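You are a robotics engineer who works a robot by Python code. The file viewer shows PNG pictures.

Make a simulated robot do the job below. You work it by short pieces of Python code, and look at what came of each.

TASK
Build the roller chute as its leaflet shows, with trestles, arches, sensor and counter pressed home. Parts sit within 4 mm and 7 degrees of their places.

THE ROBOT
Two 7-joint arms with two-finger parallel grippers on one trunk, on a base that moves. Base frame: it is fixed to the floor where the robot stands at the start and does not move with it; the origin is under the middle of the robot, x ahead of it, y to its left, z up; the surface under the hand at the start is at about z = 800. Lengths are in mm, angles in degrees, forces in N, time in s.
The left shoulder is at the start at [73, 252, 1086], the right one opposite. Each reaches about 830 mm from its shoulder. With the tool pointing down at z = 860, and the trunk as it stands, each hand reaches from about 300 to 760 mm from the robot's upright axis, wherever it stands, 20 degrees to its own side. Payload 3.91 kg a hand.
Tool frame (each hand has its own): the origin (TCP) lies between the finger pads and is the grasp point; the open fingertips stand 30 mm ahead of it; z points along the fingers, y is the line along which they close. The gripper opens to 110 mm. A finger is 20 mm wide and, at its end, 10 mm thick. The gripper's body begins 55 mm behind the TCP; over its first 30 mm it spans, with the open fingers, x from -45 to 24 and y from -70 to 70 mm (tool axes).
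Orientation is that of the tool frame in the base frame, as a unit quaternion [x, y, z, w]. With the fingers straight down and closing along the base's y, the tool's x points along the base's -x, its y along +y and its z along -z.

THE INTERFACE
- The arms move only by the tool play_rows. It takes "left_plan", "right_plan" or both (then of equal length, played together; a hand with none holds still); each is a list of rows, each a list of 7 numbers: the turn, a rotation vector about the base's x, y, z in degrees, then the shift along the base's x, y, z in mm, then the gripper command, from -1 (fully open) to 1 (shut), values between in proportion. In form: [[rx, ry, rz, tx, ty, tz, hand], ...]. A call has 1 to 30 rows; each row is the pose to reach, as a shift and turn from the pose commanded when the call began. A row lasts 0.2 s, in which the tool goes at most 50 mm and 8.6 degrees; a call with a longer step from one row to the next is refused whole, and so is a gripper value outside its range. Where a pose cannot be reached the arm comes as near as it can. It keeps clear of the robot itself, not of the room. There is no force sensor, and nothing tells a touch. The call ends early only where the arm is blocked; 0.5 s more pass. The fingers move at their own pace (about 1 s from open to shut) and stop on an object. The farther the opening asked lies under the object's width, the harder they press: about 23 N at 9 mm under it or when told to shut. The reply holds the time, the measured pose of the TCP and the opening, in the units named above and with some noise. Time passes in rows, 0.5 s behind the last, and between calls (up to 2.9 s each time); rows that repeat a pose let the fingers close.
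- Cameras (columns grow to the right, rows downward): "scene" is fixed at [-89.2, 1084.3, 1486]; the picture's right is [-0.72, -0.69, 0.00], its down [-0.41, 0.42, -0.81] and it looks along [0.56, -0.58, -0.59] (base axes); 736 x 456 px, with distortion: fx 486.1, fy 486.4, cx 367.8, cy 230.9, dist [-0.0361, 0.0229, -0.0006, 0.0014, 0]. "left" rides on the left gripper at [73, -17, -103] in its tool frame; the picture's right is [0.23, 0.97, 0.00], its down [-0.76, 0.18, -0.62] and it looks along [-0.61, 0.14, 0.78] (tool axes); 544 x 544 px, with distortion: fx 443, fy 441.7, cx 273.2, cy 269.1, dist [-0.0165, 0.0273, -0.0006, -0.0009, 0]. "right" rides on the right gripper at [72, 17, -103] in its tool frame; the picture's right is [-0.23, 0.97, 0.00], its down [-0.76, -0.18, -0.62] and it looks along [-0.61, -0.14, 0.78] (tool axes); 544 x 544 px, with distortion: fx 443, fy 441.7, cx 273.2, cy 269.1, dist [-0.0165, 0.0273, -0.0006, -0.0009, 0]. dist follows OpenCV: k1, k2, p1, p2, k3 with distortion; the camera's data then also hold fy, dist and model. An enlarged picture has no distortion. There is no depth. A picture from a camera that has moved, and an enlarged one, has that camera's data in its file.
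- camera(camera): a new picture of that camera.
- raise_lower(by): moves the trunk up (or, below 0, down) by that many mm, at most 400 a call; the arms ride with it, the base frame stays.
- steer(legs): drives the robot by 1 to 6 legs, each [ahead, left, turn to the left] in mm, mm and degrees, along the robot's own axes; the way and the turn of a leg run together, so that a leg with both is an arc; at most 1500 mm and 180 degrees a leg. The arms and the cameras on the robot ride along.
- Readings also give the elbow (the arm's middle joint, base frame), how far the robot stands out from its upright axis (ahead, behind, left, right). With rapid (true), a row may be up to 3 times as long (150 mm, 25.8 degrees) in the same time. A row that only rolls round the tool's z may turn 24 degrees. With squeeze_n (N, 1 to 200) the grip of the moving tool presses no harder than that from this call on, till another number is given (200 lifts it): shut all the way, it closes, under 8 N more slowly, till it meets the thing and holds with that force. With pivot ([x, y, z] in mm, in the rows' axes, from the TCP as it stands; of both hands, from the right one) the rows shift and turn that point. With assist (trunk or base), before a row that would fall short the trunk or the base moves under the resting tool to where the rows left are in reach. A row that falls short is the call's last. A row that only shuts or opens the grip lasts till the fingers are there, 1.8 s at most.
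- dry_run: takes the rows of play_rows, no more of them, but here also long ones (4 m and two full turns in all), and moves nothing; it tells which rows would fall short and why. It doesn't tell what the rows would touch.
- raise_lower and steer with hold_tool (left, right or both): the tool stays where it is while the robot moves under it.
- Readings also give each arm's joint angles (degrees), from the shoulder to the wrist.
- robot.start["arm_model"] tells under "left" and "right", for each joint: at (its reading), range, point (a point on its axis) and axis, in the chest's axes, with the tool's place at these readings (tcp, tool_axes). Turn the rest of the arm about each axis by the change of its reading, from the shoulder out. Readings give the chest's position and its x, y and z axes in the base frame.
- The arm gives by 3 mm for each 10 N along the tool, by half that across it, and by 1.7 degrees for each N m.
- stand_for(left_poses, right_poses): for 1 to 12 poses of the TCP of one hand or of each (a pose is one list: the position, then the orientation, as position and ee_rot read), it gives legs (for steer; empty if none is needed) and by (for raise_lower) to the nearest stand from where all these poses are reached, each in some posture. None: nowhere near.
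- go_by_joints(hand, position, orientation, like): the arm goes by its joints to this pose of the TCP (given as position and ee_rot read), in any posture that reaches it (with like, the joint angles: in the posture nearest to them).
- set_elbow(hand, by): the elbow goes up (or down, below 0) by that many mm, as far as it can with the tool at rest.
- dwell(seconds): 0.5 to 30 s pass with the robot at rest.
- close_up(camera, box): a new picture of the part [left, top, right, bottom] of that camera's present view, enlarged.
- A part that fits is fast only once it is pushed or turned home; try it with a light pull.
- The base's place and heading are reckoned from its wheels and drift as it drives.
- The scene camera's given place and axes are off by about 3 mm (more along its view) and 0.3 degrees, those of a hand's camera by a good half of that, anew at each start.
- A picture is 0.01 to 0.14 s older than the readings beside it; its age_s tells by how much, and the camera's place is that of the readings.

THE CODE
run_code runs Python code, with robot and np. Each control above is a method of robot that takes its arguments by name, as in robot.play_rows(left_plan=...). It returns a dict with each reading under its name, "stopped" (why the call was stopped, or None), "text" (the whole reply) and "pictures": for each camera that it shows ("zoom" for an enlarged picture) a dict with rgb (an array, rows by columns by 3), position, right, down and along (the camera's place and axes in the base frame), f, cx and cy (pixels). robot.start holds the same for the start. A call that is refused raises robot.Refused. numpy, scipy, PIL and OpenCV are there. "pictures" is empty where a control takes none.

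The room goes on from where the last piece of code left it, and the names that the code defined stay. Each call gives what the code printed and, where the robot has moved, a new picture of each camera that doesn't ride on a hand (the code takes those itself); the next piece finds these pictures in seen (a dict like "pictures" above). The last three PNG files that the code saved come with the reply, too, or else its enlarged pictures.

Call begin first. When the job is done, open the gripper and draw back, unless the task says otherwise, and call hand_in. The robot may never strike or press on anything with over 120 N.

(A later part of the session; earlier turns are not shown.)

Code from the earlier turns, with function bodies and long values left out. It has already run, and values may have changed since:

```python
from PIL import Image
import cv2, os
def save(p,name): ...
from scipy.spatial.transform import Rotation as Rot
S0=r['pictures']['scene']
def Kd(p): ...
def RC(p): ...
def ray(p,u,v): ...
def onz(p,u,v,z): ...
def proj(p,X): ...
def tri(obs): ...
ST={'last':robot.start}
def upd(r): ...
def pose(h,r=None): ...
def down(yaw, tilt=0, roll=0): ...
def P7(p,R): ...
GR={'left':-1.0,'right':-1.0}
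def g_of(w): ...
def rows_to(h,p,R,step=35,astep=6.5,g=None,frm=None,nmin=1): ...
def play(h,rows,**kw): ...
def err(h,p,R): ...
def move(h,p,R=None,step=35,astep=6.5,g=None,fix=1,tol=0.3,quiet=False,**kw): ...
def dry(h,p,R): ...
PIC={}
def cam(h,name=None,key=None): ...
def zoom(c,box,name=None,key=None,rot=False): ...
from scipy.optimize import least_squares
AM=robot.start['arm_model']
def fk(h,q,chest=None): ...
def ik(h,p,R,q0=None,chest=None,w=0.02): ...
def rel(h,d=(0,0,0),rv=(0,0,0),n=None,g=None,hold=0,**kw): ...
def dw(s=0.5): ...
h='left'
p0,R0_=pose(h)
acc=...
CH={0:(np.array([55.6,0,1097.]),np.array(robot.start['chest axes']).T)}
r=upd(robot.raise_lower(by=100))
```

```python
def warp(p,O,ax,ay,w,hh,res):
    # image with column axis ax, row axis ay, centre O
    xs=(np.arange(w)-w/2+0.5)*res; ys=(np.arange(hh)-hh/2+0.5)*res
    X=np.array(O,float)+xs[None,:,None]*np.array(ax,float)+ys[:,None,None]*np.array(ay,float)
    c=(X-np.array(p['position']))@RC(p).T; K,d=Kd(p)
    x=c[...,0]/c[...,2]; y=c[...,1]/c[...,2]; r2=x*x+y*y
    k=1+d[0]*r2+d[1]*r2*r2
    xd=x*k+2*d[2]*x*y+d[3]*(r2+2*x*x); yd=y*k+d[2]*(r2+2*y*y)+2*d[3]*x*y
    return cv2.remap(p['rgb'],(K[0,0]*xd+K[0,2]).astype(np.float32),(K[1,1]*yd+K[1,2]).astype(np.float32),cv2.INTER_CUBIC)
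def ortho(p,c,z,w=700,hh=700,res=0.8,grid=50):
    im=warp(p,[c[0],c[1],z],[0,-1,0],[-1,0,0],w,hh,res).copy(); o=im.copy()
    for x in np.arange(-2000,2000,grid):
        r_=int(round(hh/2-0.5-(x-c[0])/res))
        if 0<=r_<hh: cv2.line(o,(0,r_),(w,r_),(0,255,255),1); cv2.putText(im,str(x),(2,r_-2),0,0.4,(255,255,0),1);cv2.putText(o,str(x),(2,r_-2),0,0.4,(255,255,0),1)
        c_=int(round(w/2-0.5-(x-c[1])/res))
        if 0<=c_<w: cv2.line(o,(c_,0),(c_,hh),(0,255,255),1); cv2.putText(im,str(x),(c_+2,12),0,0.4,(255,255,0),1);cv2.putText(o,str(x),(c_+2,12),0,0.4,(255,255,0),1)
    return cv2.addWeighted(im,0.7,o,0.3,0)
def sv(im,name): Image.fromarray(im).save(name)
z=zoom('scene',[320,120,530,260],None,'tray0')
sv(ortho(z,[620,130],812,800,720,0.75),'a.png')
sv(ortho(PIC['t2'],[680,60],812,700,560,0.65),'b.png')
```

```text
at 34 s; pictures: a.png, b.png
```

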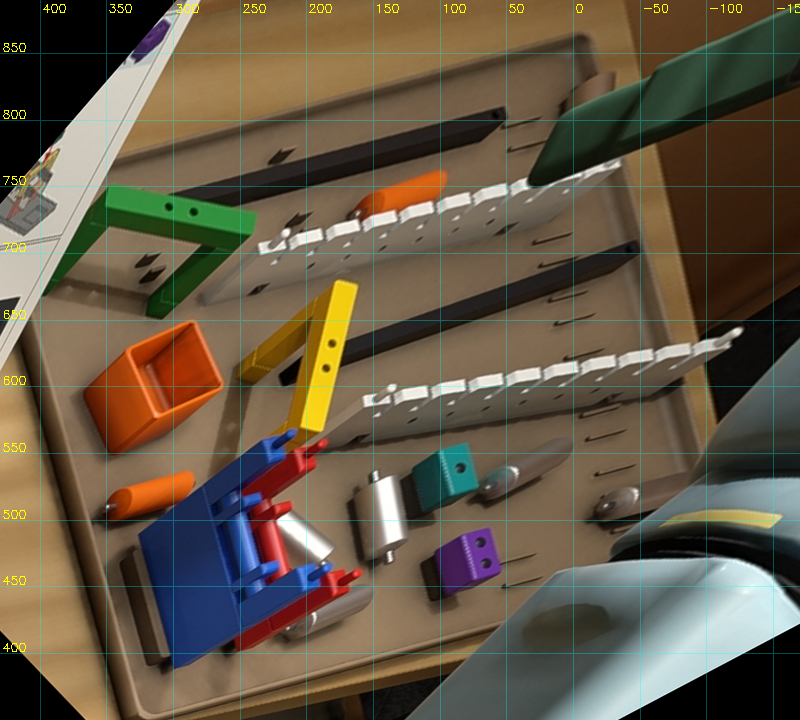

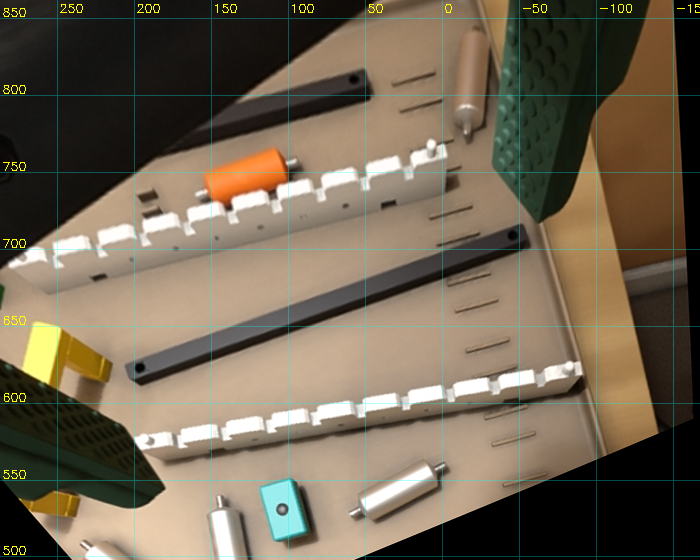

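```python
def rodr(a,th):
    K=np.array([[0,-a[2],a[1]],[a[2],0,-a[0]],[-a[1],a[0],0]])
    return np.eye(3)+np.sin(th)[:,None,None]*K+(1-np.cos(th))[:,None,None]*(K@K)
def fkv(h,q):
    m=AM[h]; N=len(q); R=np.tile(np.eye(3),(N,1,1)); t=np.zeros((N,3)); ps=[];ax=[]
    for i in range(7):
        p=np.array(m['point'][i]); a=np.array(m['axis'][i]); a=a/np.linalg.norm(a)
        ps.append(R@p+t); ax.append(R@a)
        Ri=rodr(a,np.radians(q[:,i]-m['at'][i]))
        t=t+np.einsum('nij,nj->ni',R,p-Ri@p); R=R@Ri
    return R@np.array(m['tcp'])+t,R@np.array(m['tool_axes']).T,np.stack(ps,1),np.stack(ax,1)
def ikv(h,P,Rm,q0,it=40,marg=4):
    # P,Rm in chest frame
    rg=np.array(AM[h]['range']); q=np.array(q0,float).copy(); lo=rg[:,0]+marg; hi=rg[:,1]-marg
    for k in range(it):
        p,R,ps,ax=fkv(h,q)
        e=np.c_[P-p,200*Rot.from_matrix(Rm@R.transpose(0,2,1)).as_rotvec()]
        J=np.concatenate([np.cross(ax,p[:,None]-ps),200*ax],2).transpose(0,2,1)
        for _ in range(2):
            dq=np.einsum('nji,nj->ni',J,np.linalg.solve(J@J.transpose(0,2,1)+100*np.eye(6),e[...,None])[...,0])
            blk=((q<=lo+1e-6)&(dq<0))|((q>=hi-1e-6)&(dq>0)); J=J*(~blk)[:,None,:]
        dq=np.degrees(dq); dq*=np.minimum(1,20/(np.abs(dq).max(1,keepdims=True)+1e-9))
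        q=np.clip(q+dq,lo,hi)
    p,R,ps,ax=fkv(h,q)
    e=np.c_[P-p,200*Rot.from_matrix(Rm@R.transpose(0,2,1)).as_rotvec()]
    return q,np.linalg.norm(e,axis=1),ps
TG={'blue':(450,320,880),'red':(455,270,870),'railA':(585,60,850),'railB':(700,140,850),'stripA':(665,75,835),'stripB':(775,175,835),'yel':(565,245,870),'grn':(670,350,870),
'r1':(810,-20,835),'r6':(515,-50,835),'r7':(465,-75,835),'o1':(745,125,835),'r5':(430,190,835),'pBlue':(400,805,860),'pBlueH':(400,805,1000),'pRoll1':(397,820,930),'pRed':(442,610,980),'pBin':(455,535,850)}
def evalstand(h,sx,sy,hd,ch,TGp,Rs):
    Rb=Rot.from_euler('z',hd,degrees=True).as_matrix(); cp=np.array([sx,sy,0])+Rb@ch[0]; ca=Rb@ch[1]
    P=(TGp-cp)@ca; Rm=ca.T@Rs
    return P,Rm
names=list(TG); TGp=np.array([TG[n] for n in names],float); Rs=np.array([down(12).as_matrix()]*len(names))
ua=np.array([np.cos(np.radians(12.7)),np.sin(np.radians(12.7))]); va=np.array([-ua[1],ua[0]])
res=[]
for h in ['left','right']:
    sg=1 if h=='left' else -1
    cand=[];Ps=[];Rms=[]
    for lv in [0,100]:
        for hd in [-15,-30,-45,-60]:
            for ub in [100,150,200]:
                for vs in [150,200,250,300]:
                    H=12.7+sg*hd; Rb=Rot.from_euler('z',H,degrees=True).as_matrix()
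                    off=(Rb@np.array([CH[lv][0][0]+18,sg*252,0]))[:2]
                    vb=vs-off@va; b=ub*ua+vb*va
                    P,Rm=evalstand(h,b[0],b[1],H,CH[lv],TGp,Rs); Ps.append(P);Rms.append(Rm);cand.append((lv,hd,ub,vs,b,H))
    P=np.concatenate(Ps);Rm=np.concatenate(Rms)
    q0=np.tile([60,50,50*sg,90,90,-90,0],(len(P),1))
    q0=np.tile(AM[h]['at'],(len(P),1)) if h=='right' else np.tile([60,60,60,90,100,-100,0],(len(P),1))
    q,e,_=ikv(h,P,Rm,q0); e=e.reshape(len(cand),-1)
    for i in np.argsort(e.sum(1))[:7]:
        print(h,cand[i],{n:int(x) for n,x in zip(names,e[i]) if x>1})
```

```text
left (100, -30, 100, 150, array([107.73, -23.17]), -17.3) {'r1': 6, 'r5': 6}
left (100, -15, 150, 150, array([164.37, -47.07]), -2.3000000000000007) {'r1': 12, 'r5': 2, 'pBlue': 1, 'pRoll1': 2}
left (100, -30, 100, 200, array([96.74, 25.61]), -17.3) {'r1': 35}
left (100, -15, 150, 200, array([153.38,   1.71]), -2.3000000000000007) {'r1': 40}
left (0, -15, 100, 150, array([113.9 , -50.56]), -2.3000000000000007) {'red': 5, 'r1': 9, 'r5': 25, 'pBlueH': 3, 'pRoll1': 8}
left (0, -15, 100, 200, array([102.91,  -1.78]), -2.3000000000000007) {'blue': 1, 'red': 3, 'r1': 35, 'r5': 13}
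left (100, -30, 100, 250, array([85.75, 74.38]), -17.3) {'r1': 62}
right (100, -30, 100, 150, array([ 21.42, 359.8 ]), 42.7) {'r1': 7, 'r5': 5, 'pBlue': 1, 'pRoll1': 4}
right (100, -30, 100, 200, array([ 10.43, 408.58]), 42.7) {'r1': 34}
right (100, -15, 150, 200, array([ 51.35, 454.46]), 27.7) {'r1': 41}
right (100, -30, 100, 250, array([ -0.56, 457.35]), 42.7) {'r1': 62}
right (0, -15, 100, 200, array([  4.26, 435.97]), 27.7) {'blue': 1, 'red': 3, 'r1': 42, 'r5': 13, 'pRoll1': 1}
right (0, -15, 100, 250, array([ -6.73, 484.74]), 27.7) {'r1': 65}
right (100, -45, 100, 300, array([ -0.75, 458.19]), 57.7) {'blue': 17, 'r1': 51}
at 34 s; pictures: none, as the robot has not moved
```

```python
h='left';sg=1;cand=[];Ps=[];Rms=[]
CH[50]=((CH[0][0]+CH[100][0])/2,Rot.from_euler('y',25.3,degrees=True).as_matrix())
for lv in [50,100]:
    for hd in [-20,-27,-34,-41]:
        for ub in [100,125,150,175]:
            for vs in [150,175,200,225]:
                H=12.7+hd; Rb=Rot.from_euler('z',H,degrees=True).as_matrix()
                off=(Rb@np.array([CH[lv][0][0]+18,252,0]))[:2]
                b=ub*ua+(vs-off@va)*va
                P,Rm=evalstand(h,b[0],b[1],H,CH[lv],TGp,Rs); Ps.append(P);Rms.append(Rm);cand.append((lv,hd,ub,vs,b,round(H,1)))
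P=np.concatenate(Ps);Rm=np.concatenate(Rms)
q,e,_=ikv(h,P,Rm,np.tile([60,60,60,90,100,-100,0],(len(P),1)),it=60); e=e.reshape(len(cand),-1); q=q.reshape(len(cand),-1,7)
ip=[names.index(n) for n in ['pBlue','pRoll1']]
wt=np.array([0.3 if n=='r1' else 1 for n in names])
sc=e@wt+np.maximum(0,40-q[:,ip,3].min(1))
for i in np.argsort(sc)[:10]:
    print(cand[i],{n:int(x) for n,x in zip(names,e[i]) if x>1},q[i,ip,3])
print('chair seat',onz(S0,612,215,480),onz(S0,560,235,480),onz(S0,530,180,480))
for z_ in [800,900,1000,1100]: print('back',z_,onz(S0,470,55,z_),onz(S0,562,50,z_),onz(S0,555,140,z_-350))
move('right',[330,-200,1160],down(-35,-40),fix=0); cam('right','r1.png','chair')
```

```text
(100, -20, 125, 200, array([126.73,   6.23]), -7.3) {'r1': 40} [49.71 49.77]
(100, -20, 125, 175, array([132.23, -18.16]), -7.3) {'r1': 27} [36.47 36.07]
(100, -27, 100, 175, array([104.06,  -6.89]), -14.3) {'r1': 30} [36.83 36.43]
(100, -27, 100, 200, array([98.57, 17.49]), -14.3) {'r1': 42} [49.96 50.02]
(50, -20, 100, 200, array([101.23,   5.68]), -7.3) {'r1': 38, 'r5': 3} [52.14 48.81]
(50, -20, 100, 225, array([95.73, 30.07]), -7.3) {'r1': 51} [61.49 58.97]
(100, -20, 125, 225, array([121.24,  30.61]), -7.3) {'r1': 53} [59.43 59.77]
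(100, -27, 100, 225, array([93.07, 41.88]), -14.3) {'r1': 55} [59.65 59.98]
(100, -20, 100, 200, array([102.34,   0.73]), -7.3) {'r1': 57} [41.82 41.88]
(100, -20, 100, 225, array([96.85, 25.12]), -7.3) {'r1': 70} [53.08 53.45]
chair seat [ 285.28 -618.93  480.  ] [ 368.51 -366.19  480.  ] [ 634.81 -641.92  480.  ]
back 800 [1212.89 -991.29  800.  ] [  931.68 -1389.3    800.  ] [  761.67 -1136.94   450.  ]
back 900 [1023.08 -688.73  900.  ] [  782.86 -1028.72   900.  ] [ 679.54 -922.53  550.  ]
back 1000 [ 833.27 -386.16 1000.  ] [ 634.05 -668.14 1000.  ] [ 597.41 -708.13  650.  ]
back 1100 [ 643.46  -83.6  1100.  ] [ 485.23 -307.55 1100.  ] [ 515.28 -493.72  750.  ]
right at [ 337.7 -198.1 1161.5] err [-7.7 -1.9 -1.5] [-0.95 -4.08 -3.98] open 110.0
at 37 s; pictures: scene, r1.png
```

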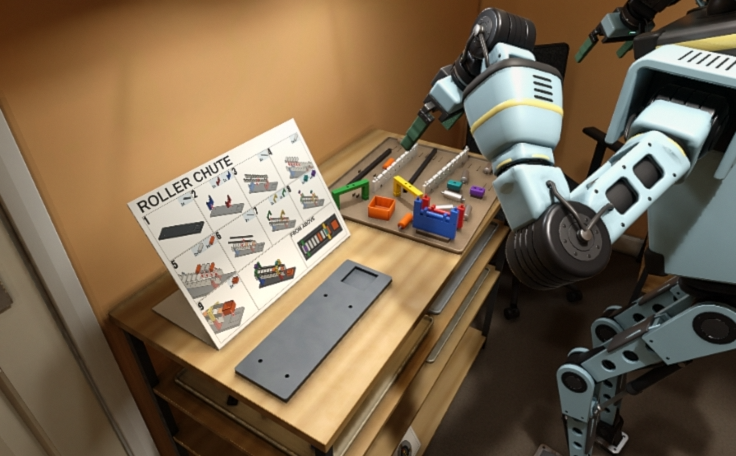

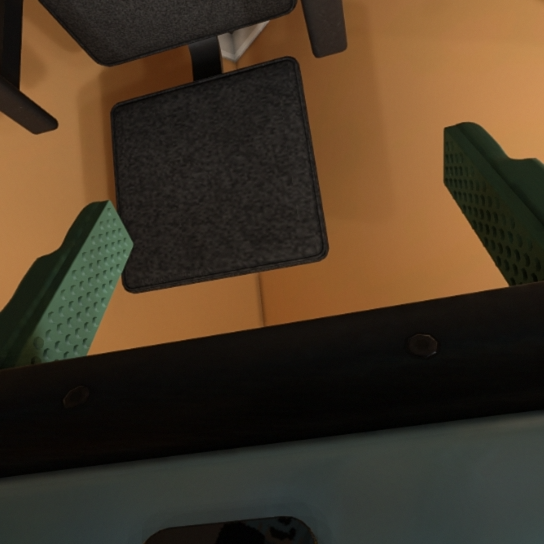

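```python
move('right',[380,-200,1160],down(10,-10),fix=0)
r=upd(robot.steer(legs=[[125,5,0],[0,0,-7.3]])); print(r['text'])
```

```text
right at [ 379.  -200.8 1161. ] err [ 1.   0.8 -1. ] [-0.03  0.14 -0.37] open 110.0
time_s: 40.9
left_position: [550.7, 397.9, 1151.0]
left_ee_rot: [0.042, 0.961, -0.011, 0.275]
left_opening: 109.9
left_joint angles: [20.3, 73.1, 34.2, 132.5, 79.6, -101.9, 34.2]
left_elbow: [268.1, 564.4, 1122.1]
right_position: [478.2, -241.2, 1160.3]
right_ee_rot: [-0.025, 0.996, 0.002, 0.089]
right_opening: 110.0
right_joint angles: [133.9, 52.0, -88.6, 127.3, 105.3, -93.0, 65.9]
right_elbow: [313.4, -518.0, 1294.1]
trunk travel left (down, up): [-458.0, 57.0]
robot x, y, heading: [124.5, 3.7, -7.1]
stands out: [415.0, 280.0, 650.0, 560.0]
chest position: [151.8, 2.0, 1207.0]
chest axes: [[0.9361, -0.1179, -0.3315], [0.125, 0.9922, 0.0001], [0.3289, -0.0415, 0.9434]]
at 41 s; pictures: scene
```

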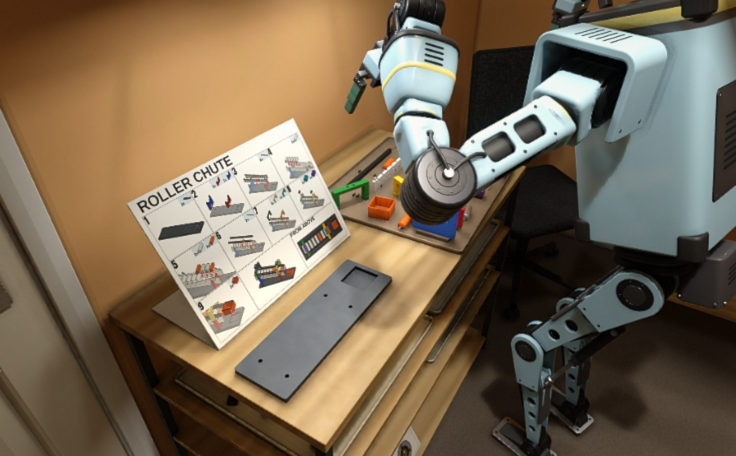

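```python
print(dry('left',[450,580,1050],down(12)))
r=move('left',[450,580,1050],down(12),fix=0)
print(r['left_joint angles'],r['left_elbow'])
r=move('left',[460,570,960],down(12),fix=0)
print(r['left_joint angles'],r['left_elbow'])
dw()
p=cam('left','l.png','p1')
```

```text
every row is in reach
left at [ 450.1  578.9 1049.9] err [-0.1  1.1  0.1] [-0.1  -0.13  0.07] open 109.9
[-33.8, 66.3, 72.5, 110.6, 82.1, -111.1, 16.8] [159.1, 572.3, 1133.0]
left at [459.3 570.4 958.9] err [ 0.7 -0.4  1.1] [-0.09 -0.24  0.07] open 109.9
[-42.6, 66.0, 64.5, 110.9, 79.8, -93.9, 18.2] [152.7, 573.0, 1134.2]
at 44 s; pictures: scene, l.png
```

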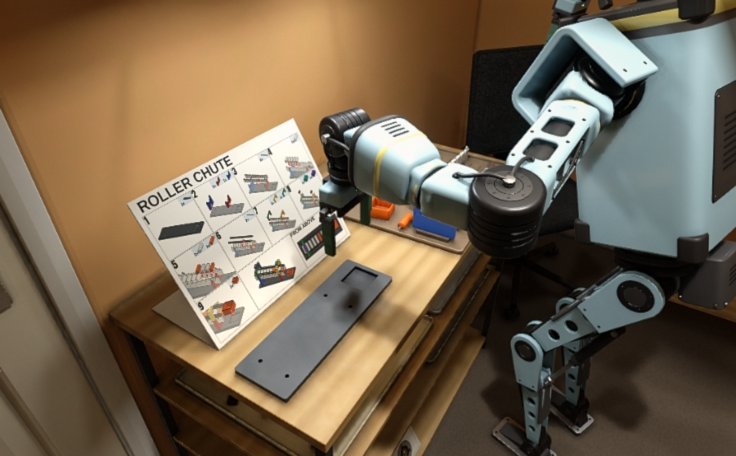

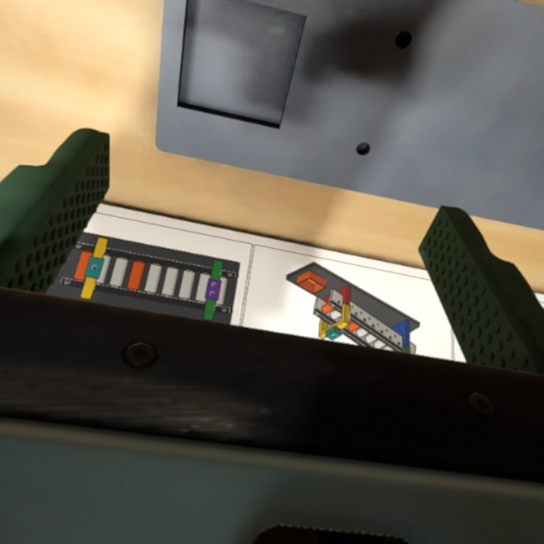

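```python
def zat(c,X,half=45,name=None,key=None,ref=None,rot=False):
    ref=ref or (S0 if c=='scene' else cam(c))
    u,v=proj(ref,X)[0]; W,H=(736,456) if c=='scene' else (544,544)
    hw=half*W/H
    u=np.clip(u,hw,W-hw); v=np.clip(v,half,H-half)
    return zoom(c,[u-hw,v-half,u+hw,v+half],name,key,rot)
p=PIC['p1']
print(onz(p,403,40,812),onz(p,363,149,812))
z1=zoom('left',[358,0,448,90]); z2=zoom('left',[318,104,408,194])
print({k:v for k,v in z1.items() if k!='rgb'})
sv(np.hstack([z1['rgb'],z2['rgb']]),'a.png')
zoom('scene',[290,255,413,331],'b.png')
```

```text
[409.8  619.58 812.  ] [468.87 632.74 812.  ]
{'position': array([ 393.8,  538.1, 1063.4]), 'right': array([-0.42,  0.91,  0.  ]), 'down': array([0.71, 0.33, 0.62]), 'along': array([ 0.56,  0.26, -0.78]), 'f': 2668.5, 'cx': -512.6, 'cy': 1628.0, 'age_s': 0.018, 'cam': 'left', 'tcp': (array([459.9, 569.5, 960.2]), Rotation.from_matrix(array([[-0.98, -0.21, -0.  ],
                            [-0.21,  0.98, -0.  ],
                            [ 0.  ,  0.  , -1.  ]])))}
at 44 s; pictures: a.png, b.png
```

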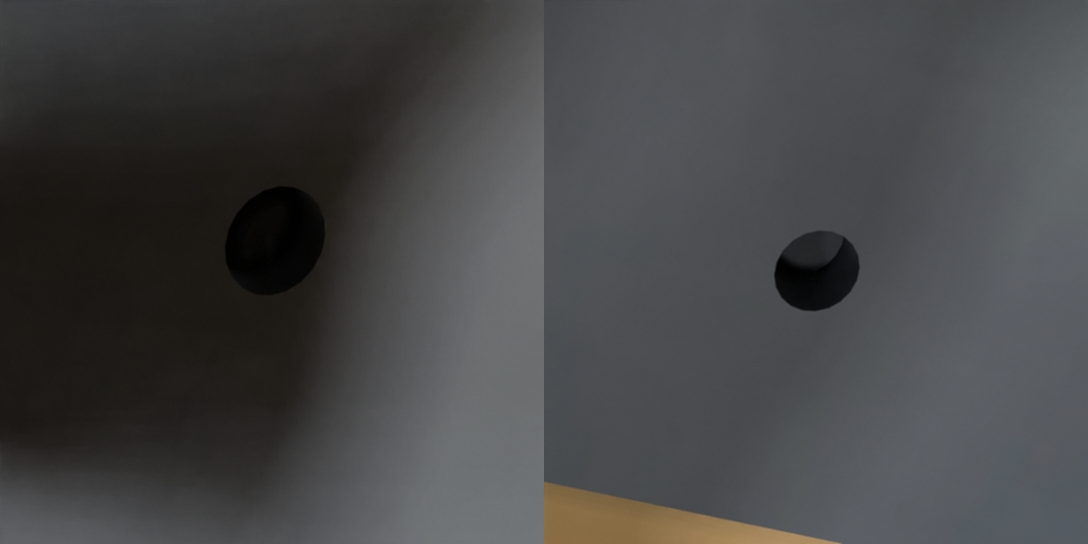

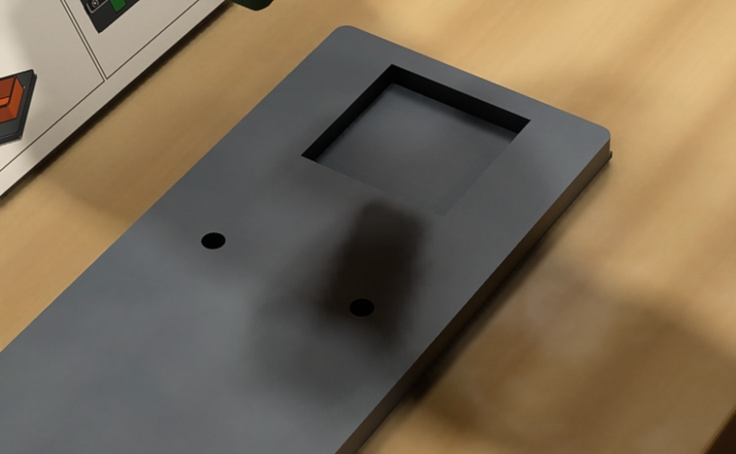

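```python
from scipy import ndimage as ndi
from scipy.optimize import minimize
def findcirc(p,X,rad,search=7,sign=1,res=0.08,ax=(0,-1,0),ay=(-1,0,0),free_r=True):
    X=np.array(X,float); n=int(2*(search+rad+2)/res); ax=np.array(ax,float); ay=np.array(ay,float)
    im=warp(p,X,ax,ay,n,n,res); g=np.log(im.astype(np.float32).mean(2)+6); g=cv2.GaussianBlur(g,(0,0),1.5)
    gx=cv2.Sobel(g,cv2.CV_32F,1,0)/8; gy=cv2.Sobel(g,cv2.CV_32F,0,1)/8
    th=np.linspace(0,2*np.pi,72,endpoint=False); c,s=np.cos(th),np.sin(th)
    def score(x,y,r):
        xs=np.asarray(x)[...,None]+r*c; ys=np.asarray(y)[...,None]+r*s
        v=sign*(ndi.map_coordinates(gx,[ys,xs],order=1)*c+ndi.map_coordinates(gy,[ys,xs],order=1)*s)
        return (np.sign(v)*np.sqrt(np.abs(v)+1e-9)).mean(-1)
    m=n/2-0.5; gr=np.arange(-search/res,search/res,2.5); xx,yy=np.meshgrid(m+gr,m+gr)
    best=(-9,)
    for r in (rad/res*np.array([0.95,1,1.05]) if free_r else [rad/res]):
        sc=score(xx,yy,r); i=np.unravel_index(sc.argmax(),sc.shape)
        if sc[i]>best[0]: best=(sc[i],xx[i],yy[i],r)
    x0=np.array(best[1:])
    o=minimize(lambda v:-score([v[0]],[v[1]],v[2] if free_r else rad/res)[0],x0,method='Nelder-Mead',options=dict(xatol=0.02,fatol=1e-6,initial_simplex=np.vstack([x0,x0+np.eye(3)*1.5])))
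    x,y,r=o.x
    return X+ax*(x-m)*res+ay*(y-m)*res,r*res,-o.fun
for z in (z1,z2):
    print(findcirc(z,[409.8,619.6,812] if z is z1 else [468.9,632.7,812],4.3))
h='left'
for d in [(0,0,0),(1,0,0),(0,1,0),(-1,0,0),(0,-1,0),(0.3,0,0),(0.3,0,0),(0.3,0,0),(0,0,-1),(0,0,1)]:
    rel(h,d); dw()
    z=zoom('left',[318,104,408,194]); c=findcirc(z,[468.9,632.7,812],4.3)
    print(d,pose(h)[0],z['position'],c[0],round(c[1],2),round(c[2],3),ST['last']['chest position'])
```

```text
(array([409.67, 619.74, 812.  ]), np.float64(4.1597289961754464), np.float64(0.49256377658997724))
(array([468.72, 632.73, 812.  ]), np.float64(4.144070971054676), np.float64(0.49229026291137973))
(0, 0, 0) [460.  569.6 960.3] [ 393.9  538.1 1063.5] [468.78 632.68 812.  ] 4.15 0.49 [153.1, 1.5, 1204.8]
(1, 0, 0) [461.3 570.2 959.4] [ 394.2  538.9 1061.9] [468.28 632.16 812.  ] 4.12 0.488 [153.1, 1.5, 1204.8]
(0, 1, 0) [460.4 571.6 959. ] [ 394.4  540.4 1062.2] [468.31 632.81 812.  ] 4.14 0.488 [153.1, 1.5, 1204.8]
(-1, 0, 0) [459.2 571.6 959.1] [ 391.7  539.2 1062.3] [467.12 631.02 812.  ] 4.13 0.493 [153.1, 1.5, 1204.8]
(0, -1, 0) [460.5 571.  958.6] [ 392.1  538.3 1062.8] [467.18 631.8  812.  ] 4.15 0.489 [153.1, 1.5, 1204.8]
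(0.3, 0, 0) [460.5 571.  958.5] [ 392.1  538.4 1062.8] [467.23 631.84 812.  ] 4.15 0.487 [153.1, 1.5, 1204.8]
(0.3, 0, 0) [460.4 571.  958.5] [ 392.1  538.4 1062.8] [467.25 631.85 812.  ] 4.15 0.487 [153.1, 1.5, 1204.8]
(0.3, 0, 0) [460.5 570.5 959.5] [ 393.9  538.2 1062.7] [468.22 632.3  812.  ] 4.15 0.488 [153.1, 1.5, 1204.8]
(0, 0, -1) [460.1 570.3 958.1] [ 394.   539.  1060.7] [467.62 632.65 812.  ] 4.13 0.49 [153.1, 1.5, 1204.8]
(0, 0, 1) [461.5 569.6 958.7] [ 394.4  537.9 1061.5] [468.34 631.44 812.  ] 4.12 0.489 [153.1, 1.5, 1204.8]
at 54 s; pictures: scene, 118_zoom.png, 121_zoom.png, 124_zoom.png
```

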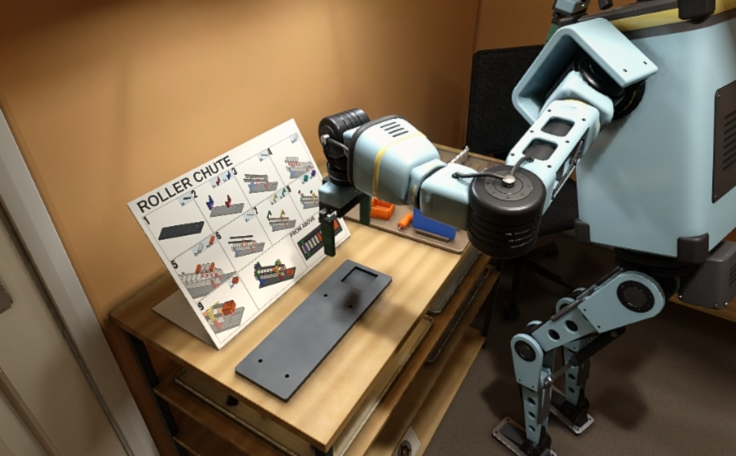

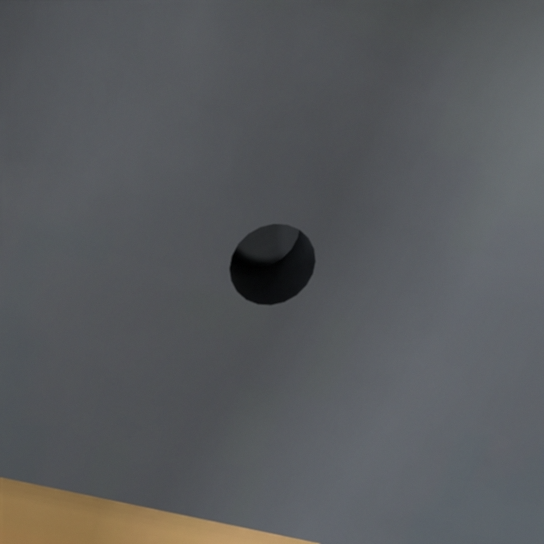

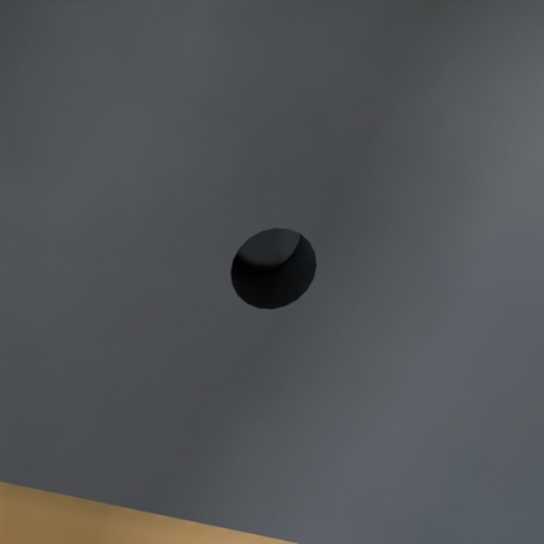

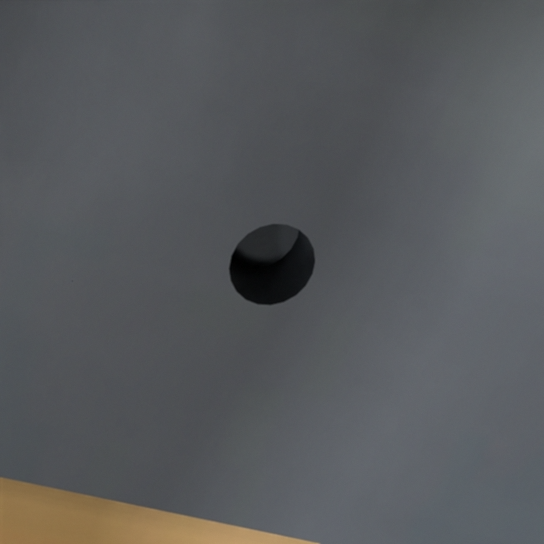

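```python
zr=zoom('left',[318,104,408,194]); c0=findcirc(zr,[468.9,632.7,812],4.15)[0]; acc=np.zeros(3); p0=pose('left')[0]
for d in [(0.3,0,0)]*5+[(-0.3,0,0)]*5+[(0,0.5,0)]*3+[(0,-0.5,0)]*3+[(5,0,0),(-5,0,0),(0,0,20),(0,0,-20),(0,30,0),(0,-30,0)]:
    rel(h,d); dw(); acc+=d
    z=zoom('left',[318,104,408,194]); zz=dict(zr); zz['rgb']=z['rgb']
    if np.abs(acc).max()<6:
        c=findcirc(zz,[468.9,632.7,812],4.15)[0]
        print(acc,'true',(c0-c)[:2],'tcp',pose(h)[0]-p0,'cam',z['position']-zr['position'],'rot',Rot.from_matrix(RC(z).T@RC(zr)).as_rotvec(degrees=True))
sv(np.zeros((8,8,3),np.uint8),'a.png')
```

```text
[0.3 0.  0. ] true [-0.02  0.02] tcp [ 0.   0.  -0.1] cam [0.  0.1 0. ] rot [0. 0. 0.]
[0.6 0.  0. ] true [0.34 0.58] tcp [0.2 0.4 0.4] cam [0.2 0.5 0.4] rot [ 0.  0. -0.]
[0.9 0.  0. ] true [0.31 0.6 ] tcp [0.2 0.4 0.4] cam [0.2 0.5 0.4] rot [0.   0.   0.01]
[1.2 0.  0. ] true [1.03 0.63] tcp [-0.7  1.2  0.4] cam [0.6 1.1 0.7] rot [-0.08  0.01 -0.05]
[1.5 0.  0. ] true [0.96 0.6 ] tcp [-0.8  1.3  0.3] cam [0.6 1.1 0.7] rot [-0.08  0.01 -0.04]
[1.2 0.  0. ] true [0.99 0.62] tcp [-0.7  1.3  0.4] cam [0.6 1.1 0.7] rot [-0.08  0.01 -0.04]
[0.9 0.  0. ] true [1.02 0.64] tcp [-0.7  1.3  0.4] cam [0.6 1.1 0.7] rot [-0.08  0.01 -0.04]
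[0.6 0.  0. ] true [0.99 0.61] tcp [-0.7  1.3  0.4] cam [0.6 1.1 0.7] rot [-0.08  0.01 -0.04]
[0.3 0.  0. ] true [1.02 0.6 ] tcp [-0.7  1.2  0.4] cam [0.6 1.1 0.7] rot [-0.08  0.   -0.05]
[-0.  0.  0.] true [1.02 0.61] tcp [-0.7  1.3  0.4] cam [0.6 1.1 0.7] rot [-0.08  0.01 -0.04]
[-0.   0.5  0. ] true [0.23 1.38] tcp [-1.5  2.1  1. ] cam [ 0.4  1.1 -0.3] rot [ 0.04  0.03 -0.03]
[-0.  1.  0.] true [0.31 1.32] tcp [-1.4  2.1  1.1] cam [ 0.4  1.  -0.3] rot [ 0.04  0.03 -0.04]
[-0.   1.5  0. ] true [0.24 2.05] tcp [-2.1  3.2 -0.1] cam [-0.3  1.9  0.5] rot [-0.07 -0.05  0.12]
[-0.  1.  0.] true [0.18 2.08] tcp [-2.1  3.2 -0.1] cam [-0.3  1.9  0.5] rot [-0.07 -0.04  0.13]
[-0.   0.5  0. ] true [0.22 2.08] tcp [-2.1  3.2 -0.1] cam [-0.3  1.9  0.5] rot [-0.07 -0.04  0.12]
[-0.  0.  0.] true [0.18 0.65] tcp [-0.4  0.8  0.4] cam [0.  1.1 1.7] rot [-0.02  0.07 -0.02]
[5. 0. 0.] true [5.55 1.01] tcp [3.8 0.5 0.6] cam [4.9 1.2 1.6] rot [-0.08  0.03  0.05]
[0. 0. 0.] true [0.32 0.84] tcp [-0.9  1.7  1.1] cam [-1.2  0.6  0.9] rot [-0.01  0.01 -0.01]
[0. 0. 0.] true [0.02 0.52] tcp [-1.3  1.9  0. ] cam [0.1 1.9 2.1] rot [0.06 0.07 0.06]
[0. 0. 0.] true [-0.35 -0.1 ] tcp [-0.7  0.7  0.3] cam [-0.7  2.  -0.5] rot [0.05 0.03 0.03]
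at 75 s; pictures: scene, a.png
```

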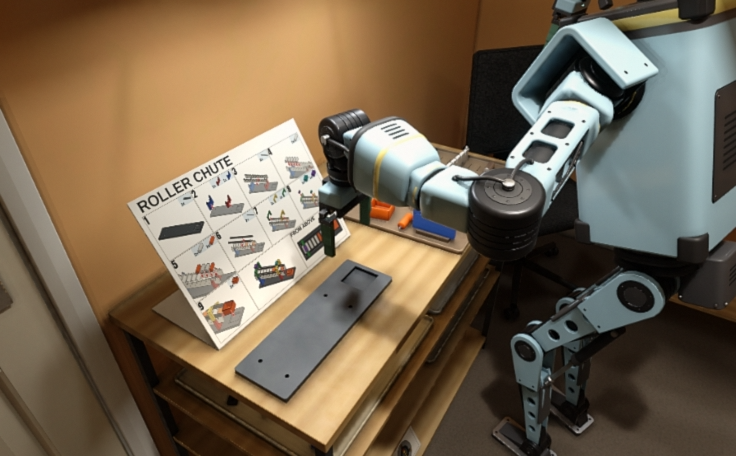

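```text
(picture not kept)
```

```python
CMD={h:pose(h) for h in ['left','right']}
CMD['left']=(np.array([460.6,570.6,959.2]),down(12))
LOG=[]
def play(h,rows,**kw):
    r=upd(robot.play_rows(**{h+'_plan':rows},**kw)); GR[h]=rows[-1][6]
    p0,R0_=CMD[h]; l=rows[-1]
    CMD[h]=(p0+np.array(l[3:6]),Rot.from_rotvec(l[:3],degrees=True)*R0_)
    if r['stopped']:
        print('STOPPED:',r['stopped']); print('cmd was',CMD[h][0],'now',pose(h)[0]); CMD[h]=pose(h)
    return r
def lag(h='left'):
    return pose(h)[0]-CMD[h][0],(pose(h)[1]*CMD[h][1].inv()).as_rotvec(degrees=True)
def move(h,p=None,R=None,step=35,astep=6.5,g=None,quiet=False,hold=1,**kw):
    if R is None: R=CMD[h][1]
    if p is None: p=CMD[h][0]
    while True:
        rows=rows_to(h,p,R,step,astep,g,frm=CMD[h]); n=len(rows)
        r=play(h,(rows+[rows[-1]]*hold)[:30],**kw)
        if r['stopped'] or n<=30: break
    e,a=lag(h); LOG.append((h,CMD[h][0],e,a))
    if not quiet or np.linalg.norm(e)>3 or np.linalg.norm(a)>1: print(h,'cmd',CMD[h][0],'lag',e,a,'open',r[h+'_opening'],'q',r[h+'_joint angles'])
    if r['stopped']: raise RuntimeError('stopped')
    return r
def dry(h,p,R):
    rows=rows_to(h,p,R,step=100,astep=20,frm=CMD[h])
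    return robot.dry_run(**{h+'_plan':rows})['text']
def stamp(p,c):
    p['cam']=c
    if c!='scene': p['tcp']=pose(c); p['cmd']=CMD[c]
    return p
def cam(h,name=None,key=None):
    p=stamp(robot.camera(camera=h)['pictures'][h],h)
    if name: save(p,name)
    if key: PIC[key]=p
    return p
def zoom(c,box,name=None,key=None,rot=False):
    p=stamp(robot.close_up(camera=c,box=[float(b) for b in box])['pictures']['zoom'],c)
    if name: Image.fromarray(p['rgb'][::-1,::-1].copy() if rot else p['rgb']).save(name)
    if key: PIC[key]=p
    return p
# mask of the left gripper in its own picture (open)
def visible(p,X,m=12):
    u,v=proj(p,X)[0]
    if not(m<u<544-m and m<v<544): return False
    poly=np.array([(0,165),(45,160),(80,122),(114,130),(114,190),(52,288),(430,345),(462,355),(414,245),(440,200),(470,208),(495,250),(544,270),(544,544),(0,544)],np.float32)
    return cv2.pointPolygonTest(poly,(float(u),float(v)),True)<-m
d_=np.array([-0.2198,0.9755,0])
HOLE={'r_n':np.array([409.2,619.3,812]),'r_f':np.array([468.2,632.3,812])}
print(onz(S0,260,361,812),onz(S0,287,376,812),onz(S0,325,295,812),onz(S0,350,306,812))
move('left',[440,700,1000],down(12)); dw(); p=cam('left','l.png')
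```

```text
[423.7  818.85 812.  ] [365.23 806.1  812.  ] [465.04 629.36 812.  ] [406.86 616.43 812.  ]
left cmd [ 440.  700. 1000.] lag [ 0.3 -0.6  0.7] [-0.01  0.11 -0.18] open 109.9 q [-38.9, 67.6, 71.5, 86.0, 77.4, -100.5, -6.5]
at 77 s; pictures: scene, l.png
```

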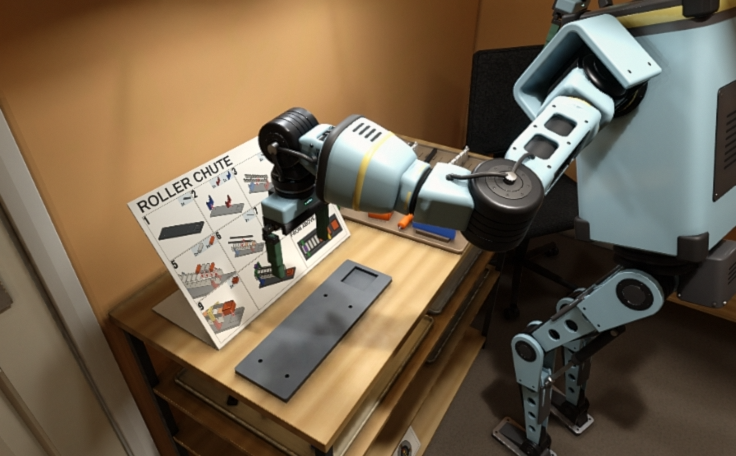

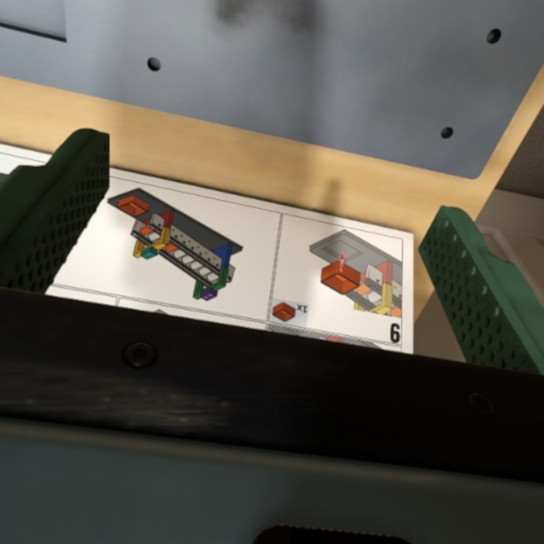

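```python
HOLE['b_n']=np.array([367.6,809,812]); HOLE['b_f']=np.array([426.2,821.8,812])
OBS=[]; VIEWS=[]
def sight(h='left',holes=None):
    dw(); p=cam(h); vi=len(VIEWS); VIEWS.append({k:v for k,v in p.items() if k!='rgb'}); out=[]
    for n,X in (holes or HOLE).items():
        if not visible(p,X,14): continue
        z=zat(h,X,45,ref=p); c,r_,s=findcirc(z,X,4.15,search=6)
        if s>0.25 and abs(r_-4.15)<0.25:
            w=RC(z)@(c-z['position']); OBS.append((vi,n,w[:2]/w[2])); out.append((n,c[:2].round(1).tolist()))
    print(vi,CMD[h][0],out)
poses=[([420,700,1030],down(12,0)),([400,790,900],down(12,0)),([380,780,960],down(12,-15)),([390,760,940],down(60,0)),([400,790,900],down(100,0)),([440,610,900],down(100,0)),([420,690,1020],down(90,0)),([440,630,930],down(50,0,15)),([440,620,880],down(12,0)),([450,640,950],down(-40,0)),([440,660,900],down(-78,0)),([460,620,950],down(12,20))]
for p_,R_ in poses:
    t=dry('left',p_,R_)
    if 'every row' not in t: print('skip',p_,t); continue
    move('left',p_,R_,quiet=True); sight()
sv(np.zeros((8,8,3),np.uint8),'a.png')
```

```text
0 [ 420.  700. 1030.] [('r_f', [468.8, 631.0]), ('b_n', [368.4, 809.3]), ('b_f', [427.2, 822.1])]
1 [400. 790. 900.] [('b_n', [367.1, 810.3]), ('b_f', [426.3, 823.3])]
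2 [380. 780. 960.] [('b_n', [368.5, 809.8]), ('b_f', [427.1, 822.7])]
3 [390. 760. 940.] [('b_n', [366.4, 809.4]), ('b_f', [425.6, 822.3])]
4 [400. 790. 900.] [('b_n', [366.0, 807.6]), ('b_f', [425.0, 820.4])]
5 [440. 610. 900.] [('r_n', [405.5, 618.2]), ('r_f', [464.7, 631.1])]
6 [ 420.  690. 1020.] [('b_n', [365.0, 809.1]), ('b_f', [423.9, 822.0])]
7 [440. 630. 930.] [('r_n', [409.2, 618.0]), ('r_f', [468.2, 631.0])]
8 [440. 620. 880.] [('r_n', [409.0, 619.0]), ('r_f', [467.9, 631.8])]
9 [450. 640. 950.] [('r_n', [411.4, 618.9]), ('r_f', [470.3, 631.7])]
10 [440. 660. 900.] [('r_n', [411.3, 616.8]), ('r_f', [470.4, 629.6])]
11 [460. 620. 950.] [('r_n', [407.9, 619.6]), ('r_f', [466.9, 632.5])]
at 105 s; pictures: scene, a.png
```

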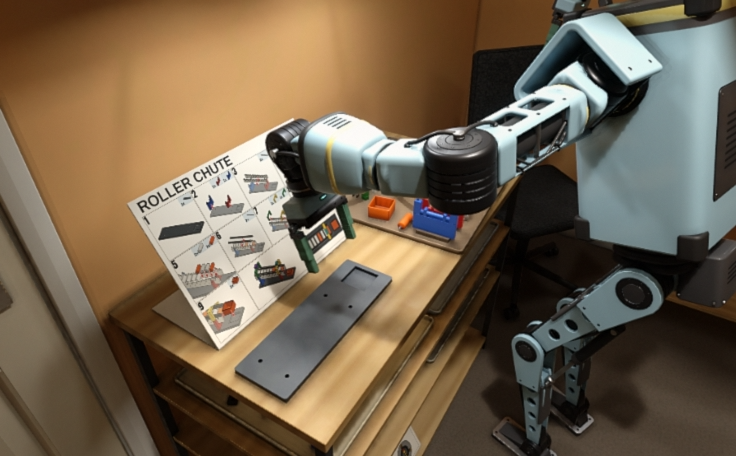

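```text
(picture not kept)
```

```python
for v in VIEWS:
    pt,Rt=v['tcp']; pc,Rc=v['cmd']
    print('tcp-cmd',pt-pc,(Rt*Rc.inv()).as_rotvec(degrees=True),'cam in tool',Rt.inv().apply(v['position']-pt),'cam in cmd',Rc.inv().apply(v['position']-pc))
M0=Rot.concatenate([v['tcp'][1].inv()*Rot.from_matrix(RC(v).T) for v in VIEWS]); 
Mn=M0.mean(); print((M0*Mn.inv()).as_rotvec(degrees=True)); print(Mn.as_matrix().T)
m0=np.array([73,-17,-103.])
def toolpose(v,wc=0.4):
    Rt=Rot.from_matrix(RC(v).T)*Mn.inv()
    a=v['position']-Rt.apply(m0)
    return (1-wc)*(a+v['tcp'][0])/2+wc*v['cmd'][0],Rt
hn=list(HOLE)
def BA(wc=0.4,sp=0.5,sr=0.06):
    TP=[toolpose(v,wc) for v in VIEWS]; nv=len(VIEWS)
    def f(x):
        dm=x[:3]; dr=Rot.from_rotvec(x[3:6],degrees=True); H=x[6:18].reshape(4,3); pv=x[18:].reshape(nv,6); o=[]
        for vi,n,xy in OBS:
            pt,Rt=TP[vi]; Rt=Rot.from_rotvec(pv[vi,3:],degrees=True)*Rt; pt=pt+pv[vi,:3]
            w=(Rt*dr*Mn).inv().apply(H[hn.index(n)]-pt-Rt.apply(m0+dm)); o+=list((w[:2]/w[2]-xy)/0.0003)
        return np.r_[o,(pv[:,:3]/sp).ravel(),(pv[:,3:]/sr).ravel(),dm/1.7,x[3:6]/0.17,(H[:,2]-H[:,2].mean())/0.05]
    s=least_squares(f,np.r_[np.zeros(6),np.array([HOLE[n] for n in hn]).ravel(),np.zeros(6*nv)])
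    cov=np.linalg.inv(s.jac.T@s.jac); return s,np.sqrt(np.diag(cov))
for wc in [0,0.4]:
    s,sd=BA(wc); print(wc,2*s.cost,s.x[:6],sd[:6]); H=s.x[6:18].reshape(4,3); print(H,sd[6:9]); print(np.linalg.norm(H[0]-H[1]),np.linalg.norm(H[2]-H[3]),np.linalg.norm(H[0]-H[2]),np.linalg.norm(H[1]-H[3]))
print(s.x[18:].reshape(-1,6))
```

```text
tcp-cmd [ 0.8 -0.7  0.6] [-0.01  0.11 -0.07] cam in tool [  71.7   -16.66 -102.66] cam in cmd [  70.88  -17.45 -103.4 ]
tcp-cmd [ 0.1 -0.7 -0.9] [-0.01  0.11 -0.07] cam in tool [  72.77  -15.92 -104.66] cam in cmd [  72.63  -16.56 -103.9 ]
tcp-cmd [0.8 0.1 0.1] [-0.16 -0.15 -0.1 ] cam in tool [  72.13  -16.84 -100.64] cam in cmd [  71.55  -16.49 -100.44]
tcp-cmd [0.4 0.1 1.6] [ 0.23 -0.4   0.1 ] cam in tool [  73.04  -17.79 -103.04] cam in cmd [  73.44  -17.8  -104.2 ]
tcp-cmd [ 0.4 -0.4 -0.5] [ 0.09 -0.07 -0.02] cam in tool [  72.59  -17.62 -103.47] cam in cmd [  73.2   -17.76 -102.9 ]
tcp-cmd [ 0.5  0.7 -1.1] [ 0.25 -0.06  0.14] cam in tool [  71.87  -15.29 -103.37] cam in cmd [  71.65  -15.9  -102.  ]
tcp-cmd [ 1.7 -0.4 -0.5] [ 0.16 -0.16  0.16] cam in tool [  71.85  -15.99 -103.26] cam in cmd [  72.5  -17.6 -102.6]
tcp-cmd [ 0.2 -0.7  1.2] [ 0.09 -0.41  0.28] cam in tool [  72.07  -18.01 -102.9 ] cam in cmd [  73.13  -18.68 -103.49]
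tcp-cmd [ 0.1 -0.9 -0.1] [ 0.01 -0.11  0.17] cam in tool [  72.12  -16.13 -103.24] cam in cmd [  72.36  -17.23 -103.  ]
tcp-cmd [-0.9  0.  -0.8] [-0.07  0.15  0.01] cam in tool [  71.39  -15.66 -102.77] cam in cmd [  71.95  -15.99 -102.1 ]
tcp-cmd [ 0.6  1.6 -1. ] [-0.09  0.07  0.34] cam in tool [  70.72  -16.6  -103.96] cam in cmd [  72.19  -15.94 -102.9 ]
tcp-cmd [0.3 0.6 1.6] [ 0.06 -0.2   0.11] cam in tool [  72.13  -16.37 -102.43] cam in cmd [  72.62  -15.94 -103.82]
[[ 0.03 -0.08 -0.02]
 [ 0.04 -0.04 -0.13]
 [-0.07 -0.11  0.  ]
 [-0.15 -0.02  0.05]
 [-0.02  0.08 -0.09]
 [ 0.07  0.03  0.03]
 [ 0.03  0.07 -0.08]
 [-0.03 -0.07  0.11]
 [ 0.09  0.08  0.  ]
 [-0.06 -0.06  0.03]
 [ 0.02  0.03  0.06]
 [ 0.03  0.09  0.03]]
[[ 0.23  0.97 -0.  ]
 [-0.76  0.18 -0.62]
 [-0.61  0.14  0.78]]
0 21.101116136623517 [-0.59 -1.62 -1.73  0.01  0.06  0.  ] [0.49 0.43 0.94 0.09 0.1  0.11]
[[409.19 617.43 814.93]
 [467.83 630.19 814.92]
 [367.77 807.75 814.93]
 [426.37 820.55 814.92]] [0.25 0.25 1.  ]
60.01406654596833 59.98322992475909 194.77213852681868 194.82748949919028
0.4 11.353509491763782 [-0.44 -1.52 -1.25  0.05  0.03 -0.01] [0.49 0.43 0.95 0.09 0.1  0.11]
[[408.95 617.33 814.39]
 [467.62 630.11 814.37]
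 [367.45 807.69 814.38]
 [426.07 820.52 814.38]] [0.25 0.25 1.  ]
60.04806803199092 60.003440734822036 194.83129221451637 194.88442221013278
[[-0.16  0.6   0.16  0.04  0.01  0.02]
 [ 0.12 -0.03  0.05 -0.   -0.   -0.01]
 [ 0.02 -0.03 -0.02 -0.    0.   -0.02]
 [-0.04 -0.1  -0.19 -0.01 -0.    0.01]
 [-0.06  0.13  0.14  0.01 -0.    0.01]
 [ 0.32 -0.08 -0.5  -0.   -0.01 -0.01]
 [ 0.26 -0.19 -0.19 -0.02 -0.01 -0.01]
 [-0.15 -0.02 -0.03 -0.    0.01 -0.02]
 [-0.16  0.25  0.48  0.01 -0.01  0.02]
 [-0.32 -0.21  0.01 -0.01  0.01 -0.  ]
 [-0.05 -0.35  0.21 -0.01  0.    0.  ]
 [ 0.22  0.02 -0.11  0.   -0.01  0.01]]
at 105 s; pictures: none, as the robot has not moved
```

```python
DM=s.x[:3].copy(); DR=Rot.from_rotvec(s.x[3:6],degrees=True)
HB=dict(zip(hn,H))
PO=(H[0]+H[1])/2; Vv=(H[2]+H[3])/2-PO; Vv[2]=0; Vv/=np.linalg.norm(Vv); Uv=np.array([Vv[1],-Vv[0],0]); Zv=np.array([0,0,1.])
YAW=np.degrees(np.arctan2(Uv[1],Uv[0])); print(PO,YAW)
RP=Rot.from_euler('z',YAW,degrees=True)
def W(u,v,z): return PO+u*Uv+v*Vv+z*Zv
def PL(X): return RP.inv().apply(np.array(X,float)-PO)
def fixcam(p,wc=None):
    if p['cam']!='left' or 'tool' in p: return p
    if wc is None: wc=0.4 if np.linalg.norm(p['tcp'][0]-p['cmd'][0])<2.5 else 0
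    pt,Rt=toolpose(p,wc); p['raw']=(p['position'],RC(p)); p['tool']=(pt,Rt)
    setcam(p,pt,Rt); return p
def setcam(p,pt,Rt):
    p['position']=pt+Rt.apply(m0+DM); M=(Rt*DR*Mn).as_matrix().T
    p['right'],p['down'],p['along']=M; p['tool']=(pt,Rt); return p
def stamp(p,c):
    p['cam']=c
    if c!='scene': p['tcp']=pose(c); p['cmd']=CMD[c]
    return fixcam(p)
def intool(p):
    q=dict(p); return setcam(q,np.zeros(3),Rot.identity())
move('left',[460,500,1020],down(12),quiet=True)
print(dry('left',[470,300,990],down(12)))
move('left',[470,300,990],down(12)); dw(); p=cam('left','l.png','tr1')
```

```text
[438.28 623.72 814.38] 12.30293577246121
every row is in reach
left cmd [470. 300. 990.] lag [-0.2  0.8 -0.8] [ 0.13 -0.1   0.06] open 109.9 q [-36.8, 99.7, 47.4, 140.2, 86.9, -80.4, 77.3]
at 108 s; pictures: scene, l.png
```

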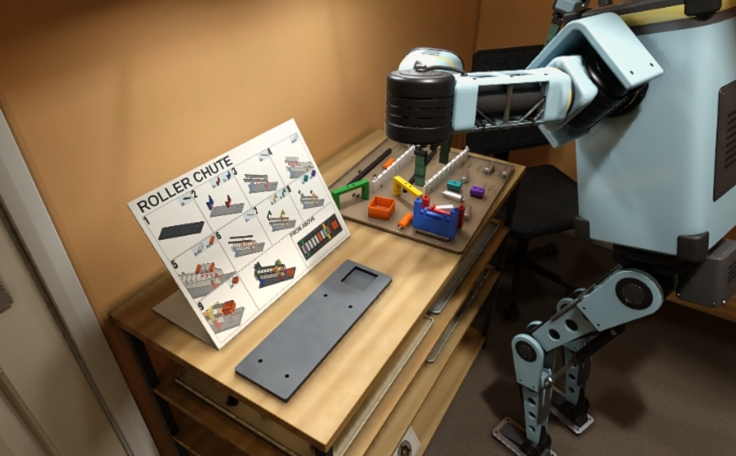

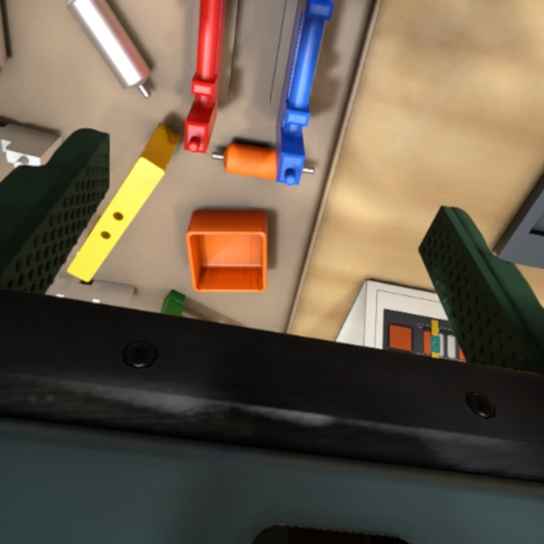

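```python
zoom('scene',[385,180,508,256],'a.png','sc_tr')
print(dry('left',[440,370,940],down(-78,-10)))
move('left',[450,370,990],down(-30,0),quiet=True)
move('left',[440,370,940],down(-78,-10)); dw(); p=cam('left','l.png','tr2')
z=zat('left',[450,315,850],130,'b.png','tr2z',ref=p,rot=True)
```

```text
every row is in reach
left cmd [440. 370. 940.] lag [ 0.9  0.7 -0.6] [-0.22  0.14  0.05] open 109.9 q [-36.5, 71.6, 40.9, 135.9, 78.9, -80.3, -38.9]
at 113 s; pictures: scene, a.png, l.png, b.png
```

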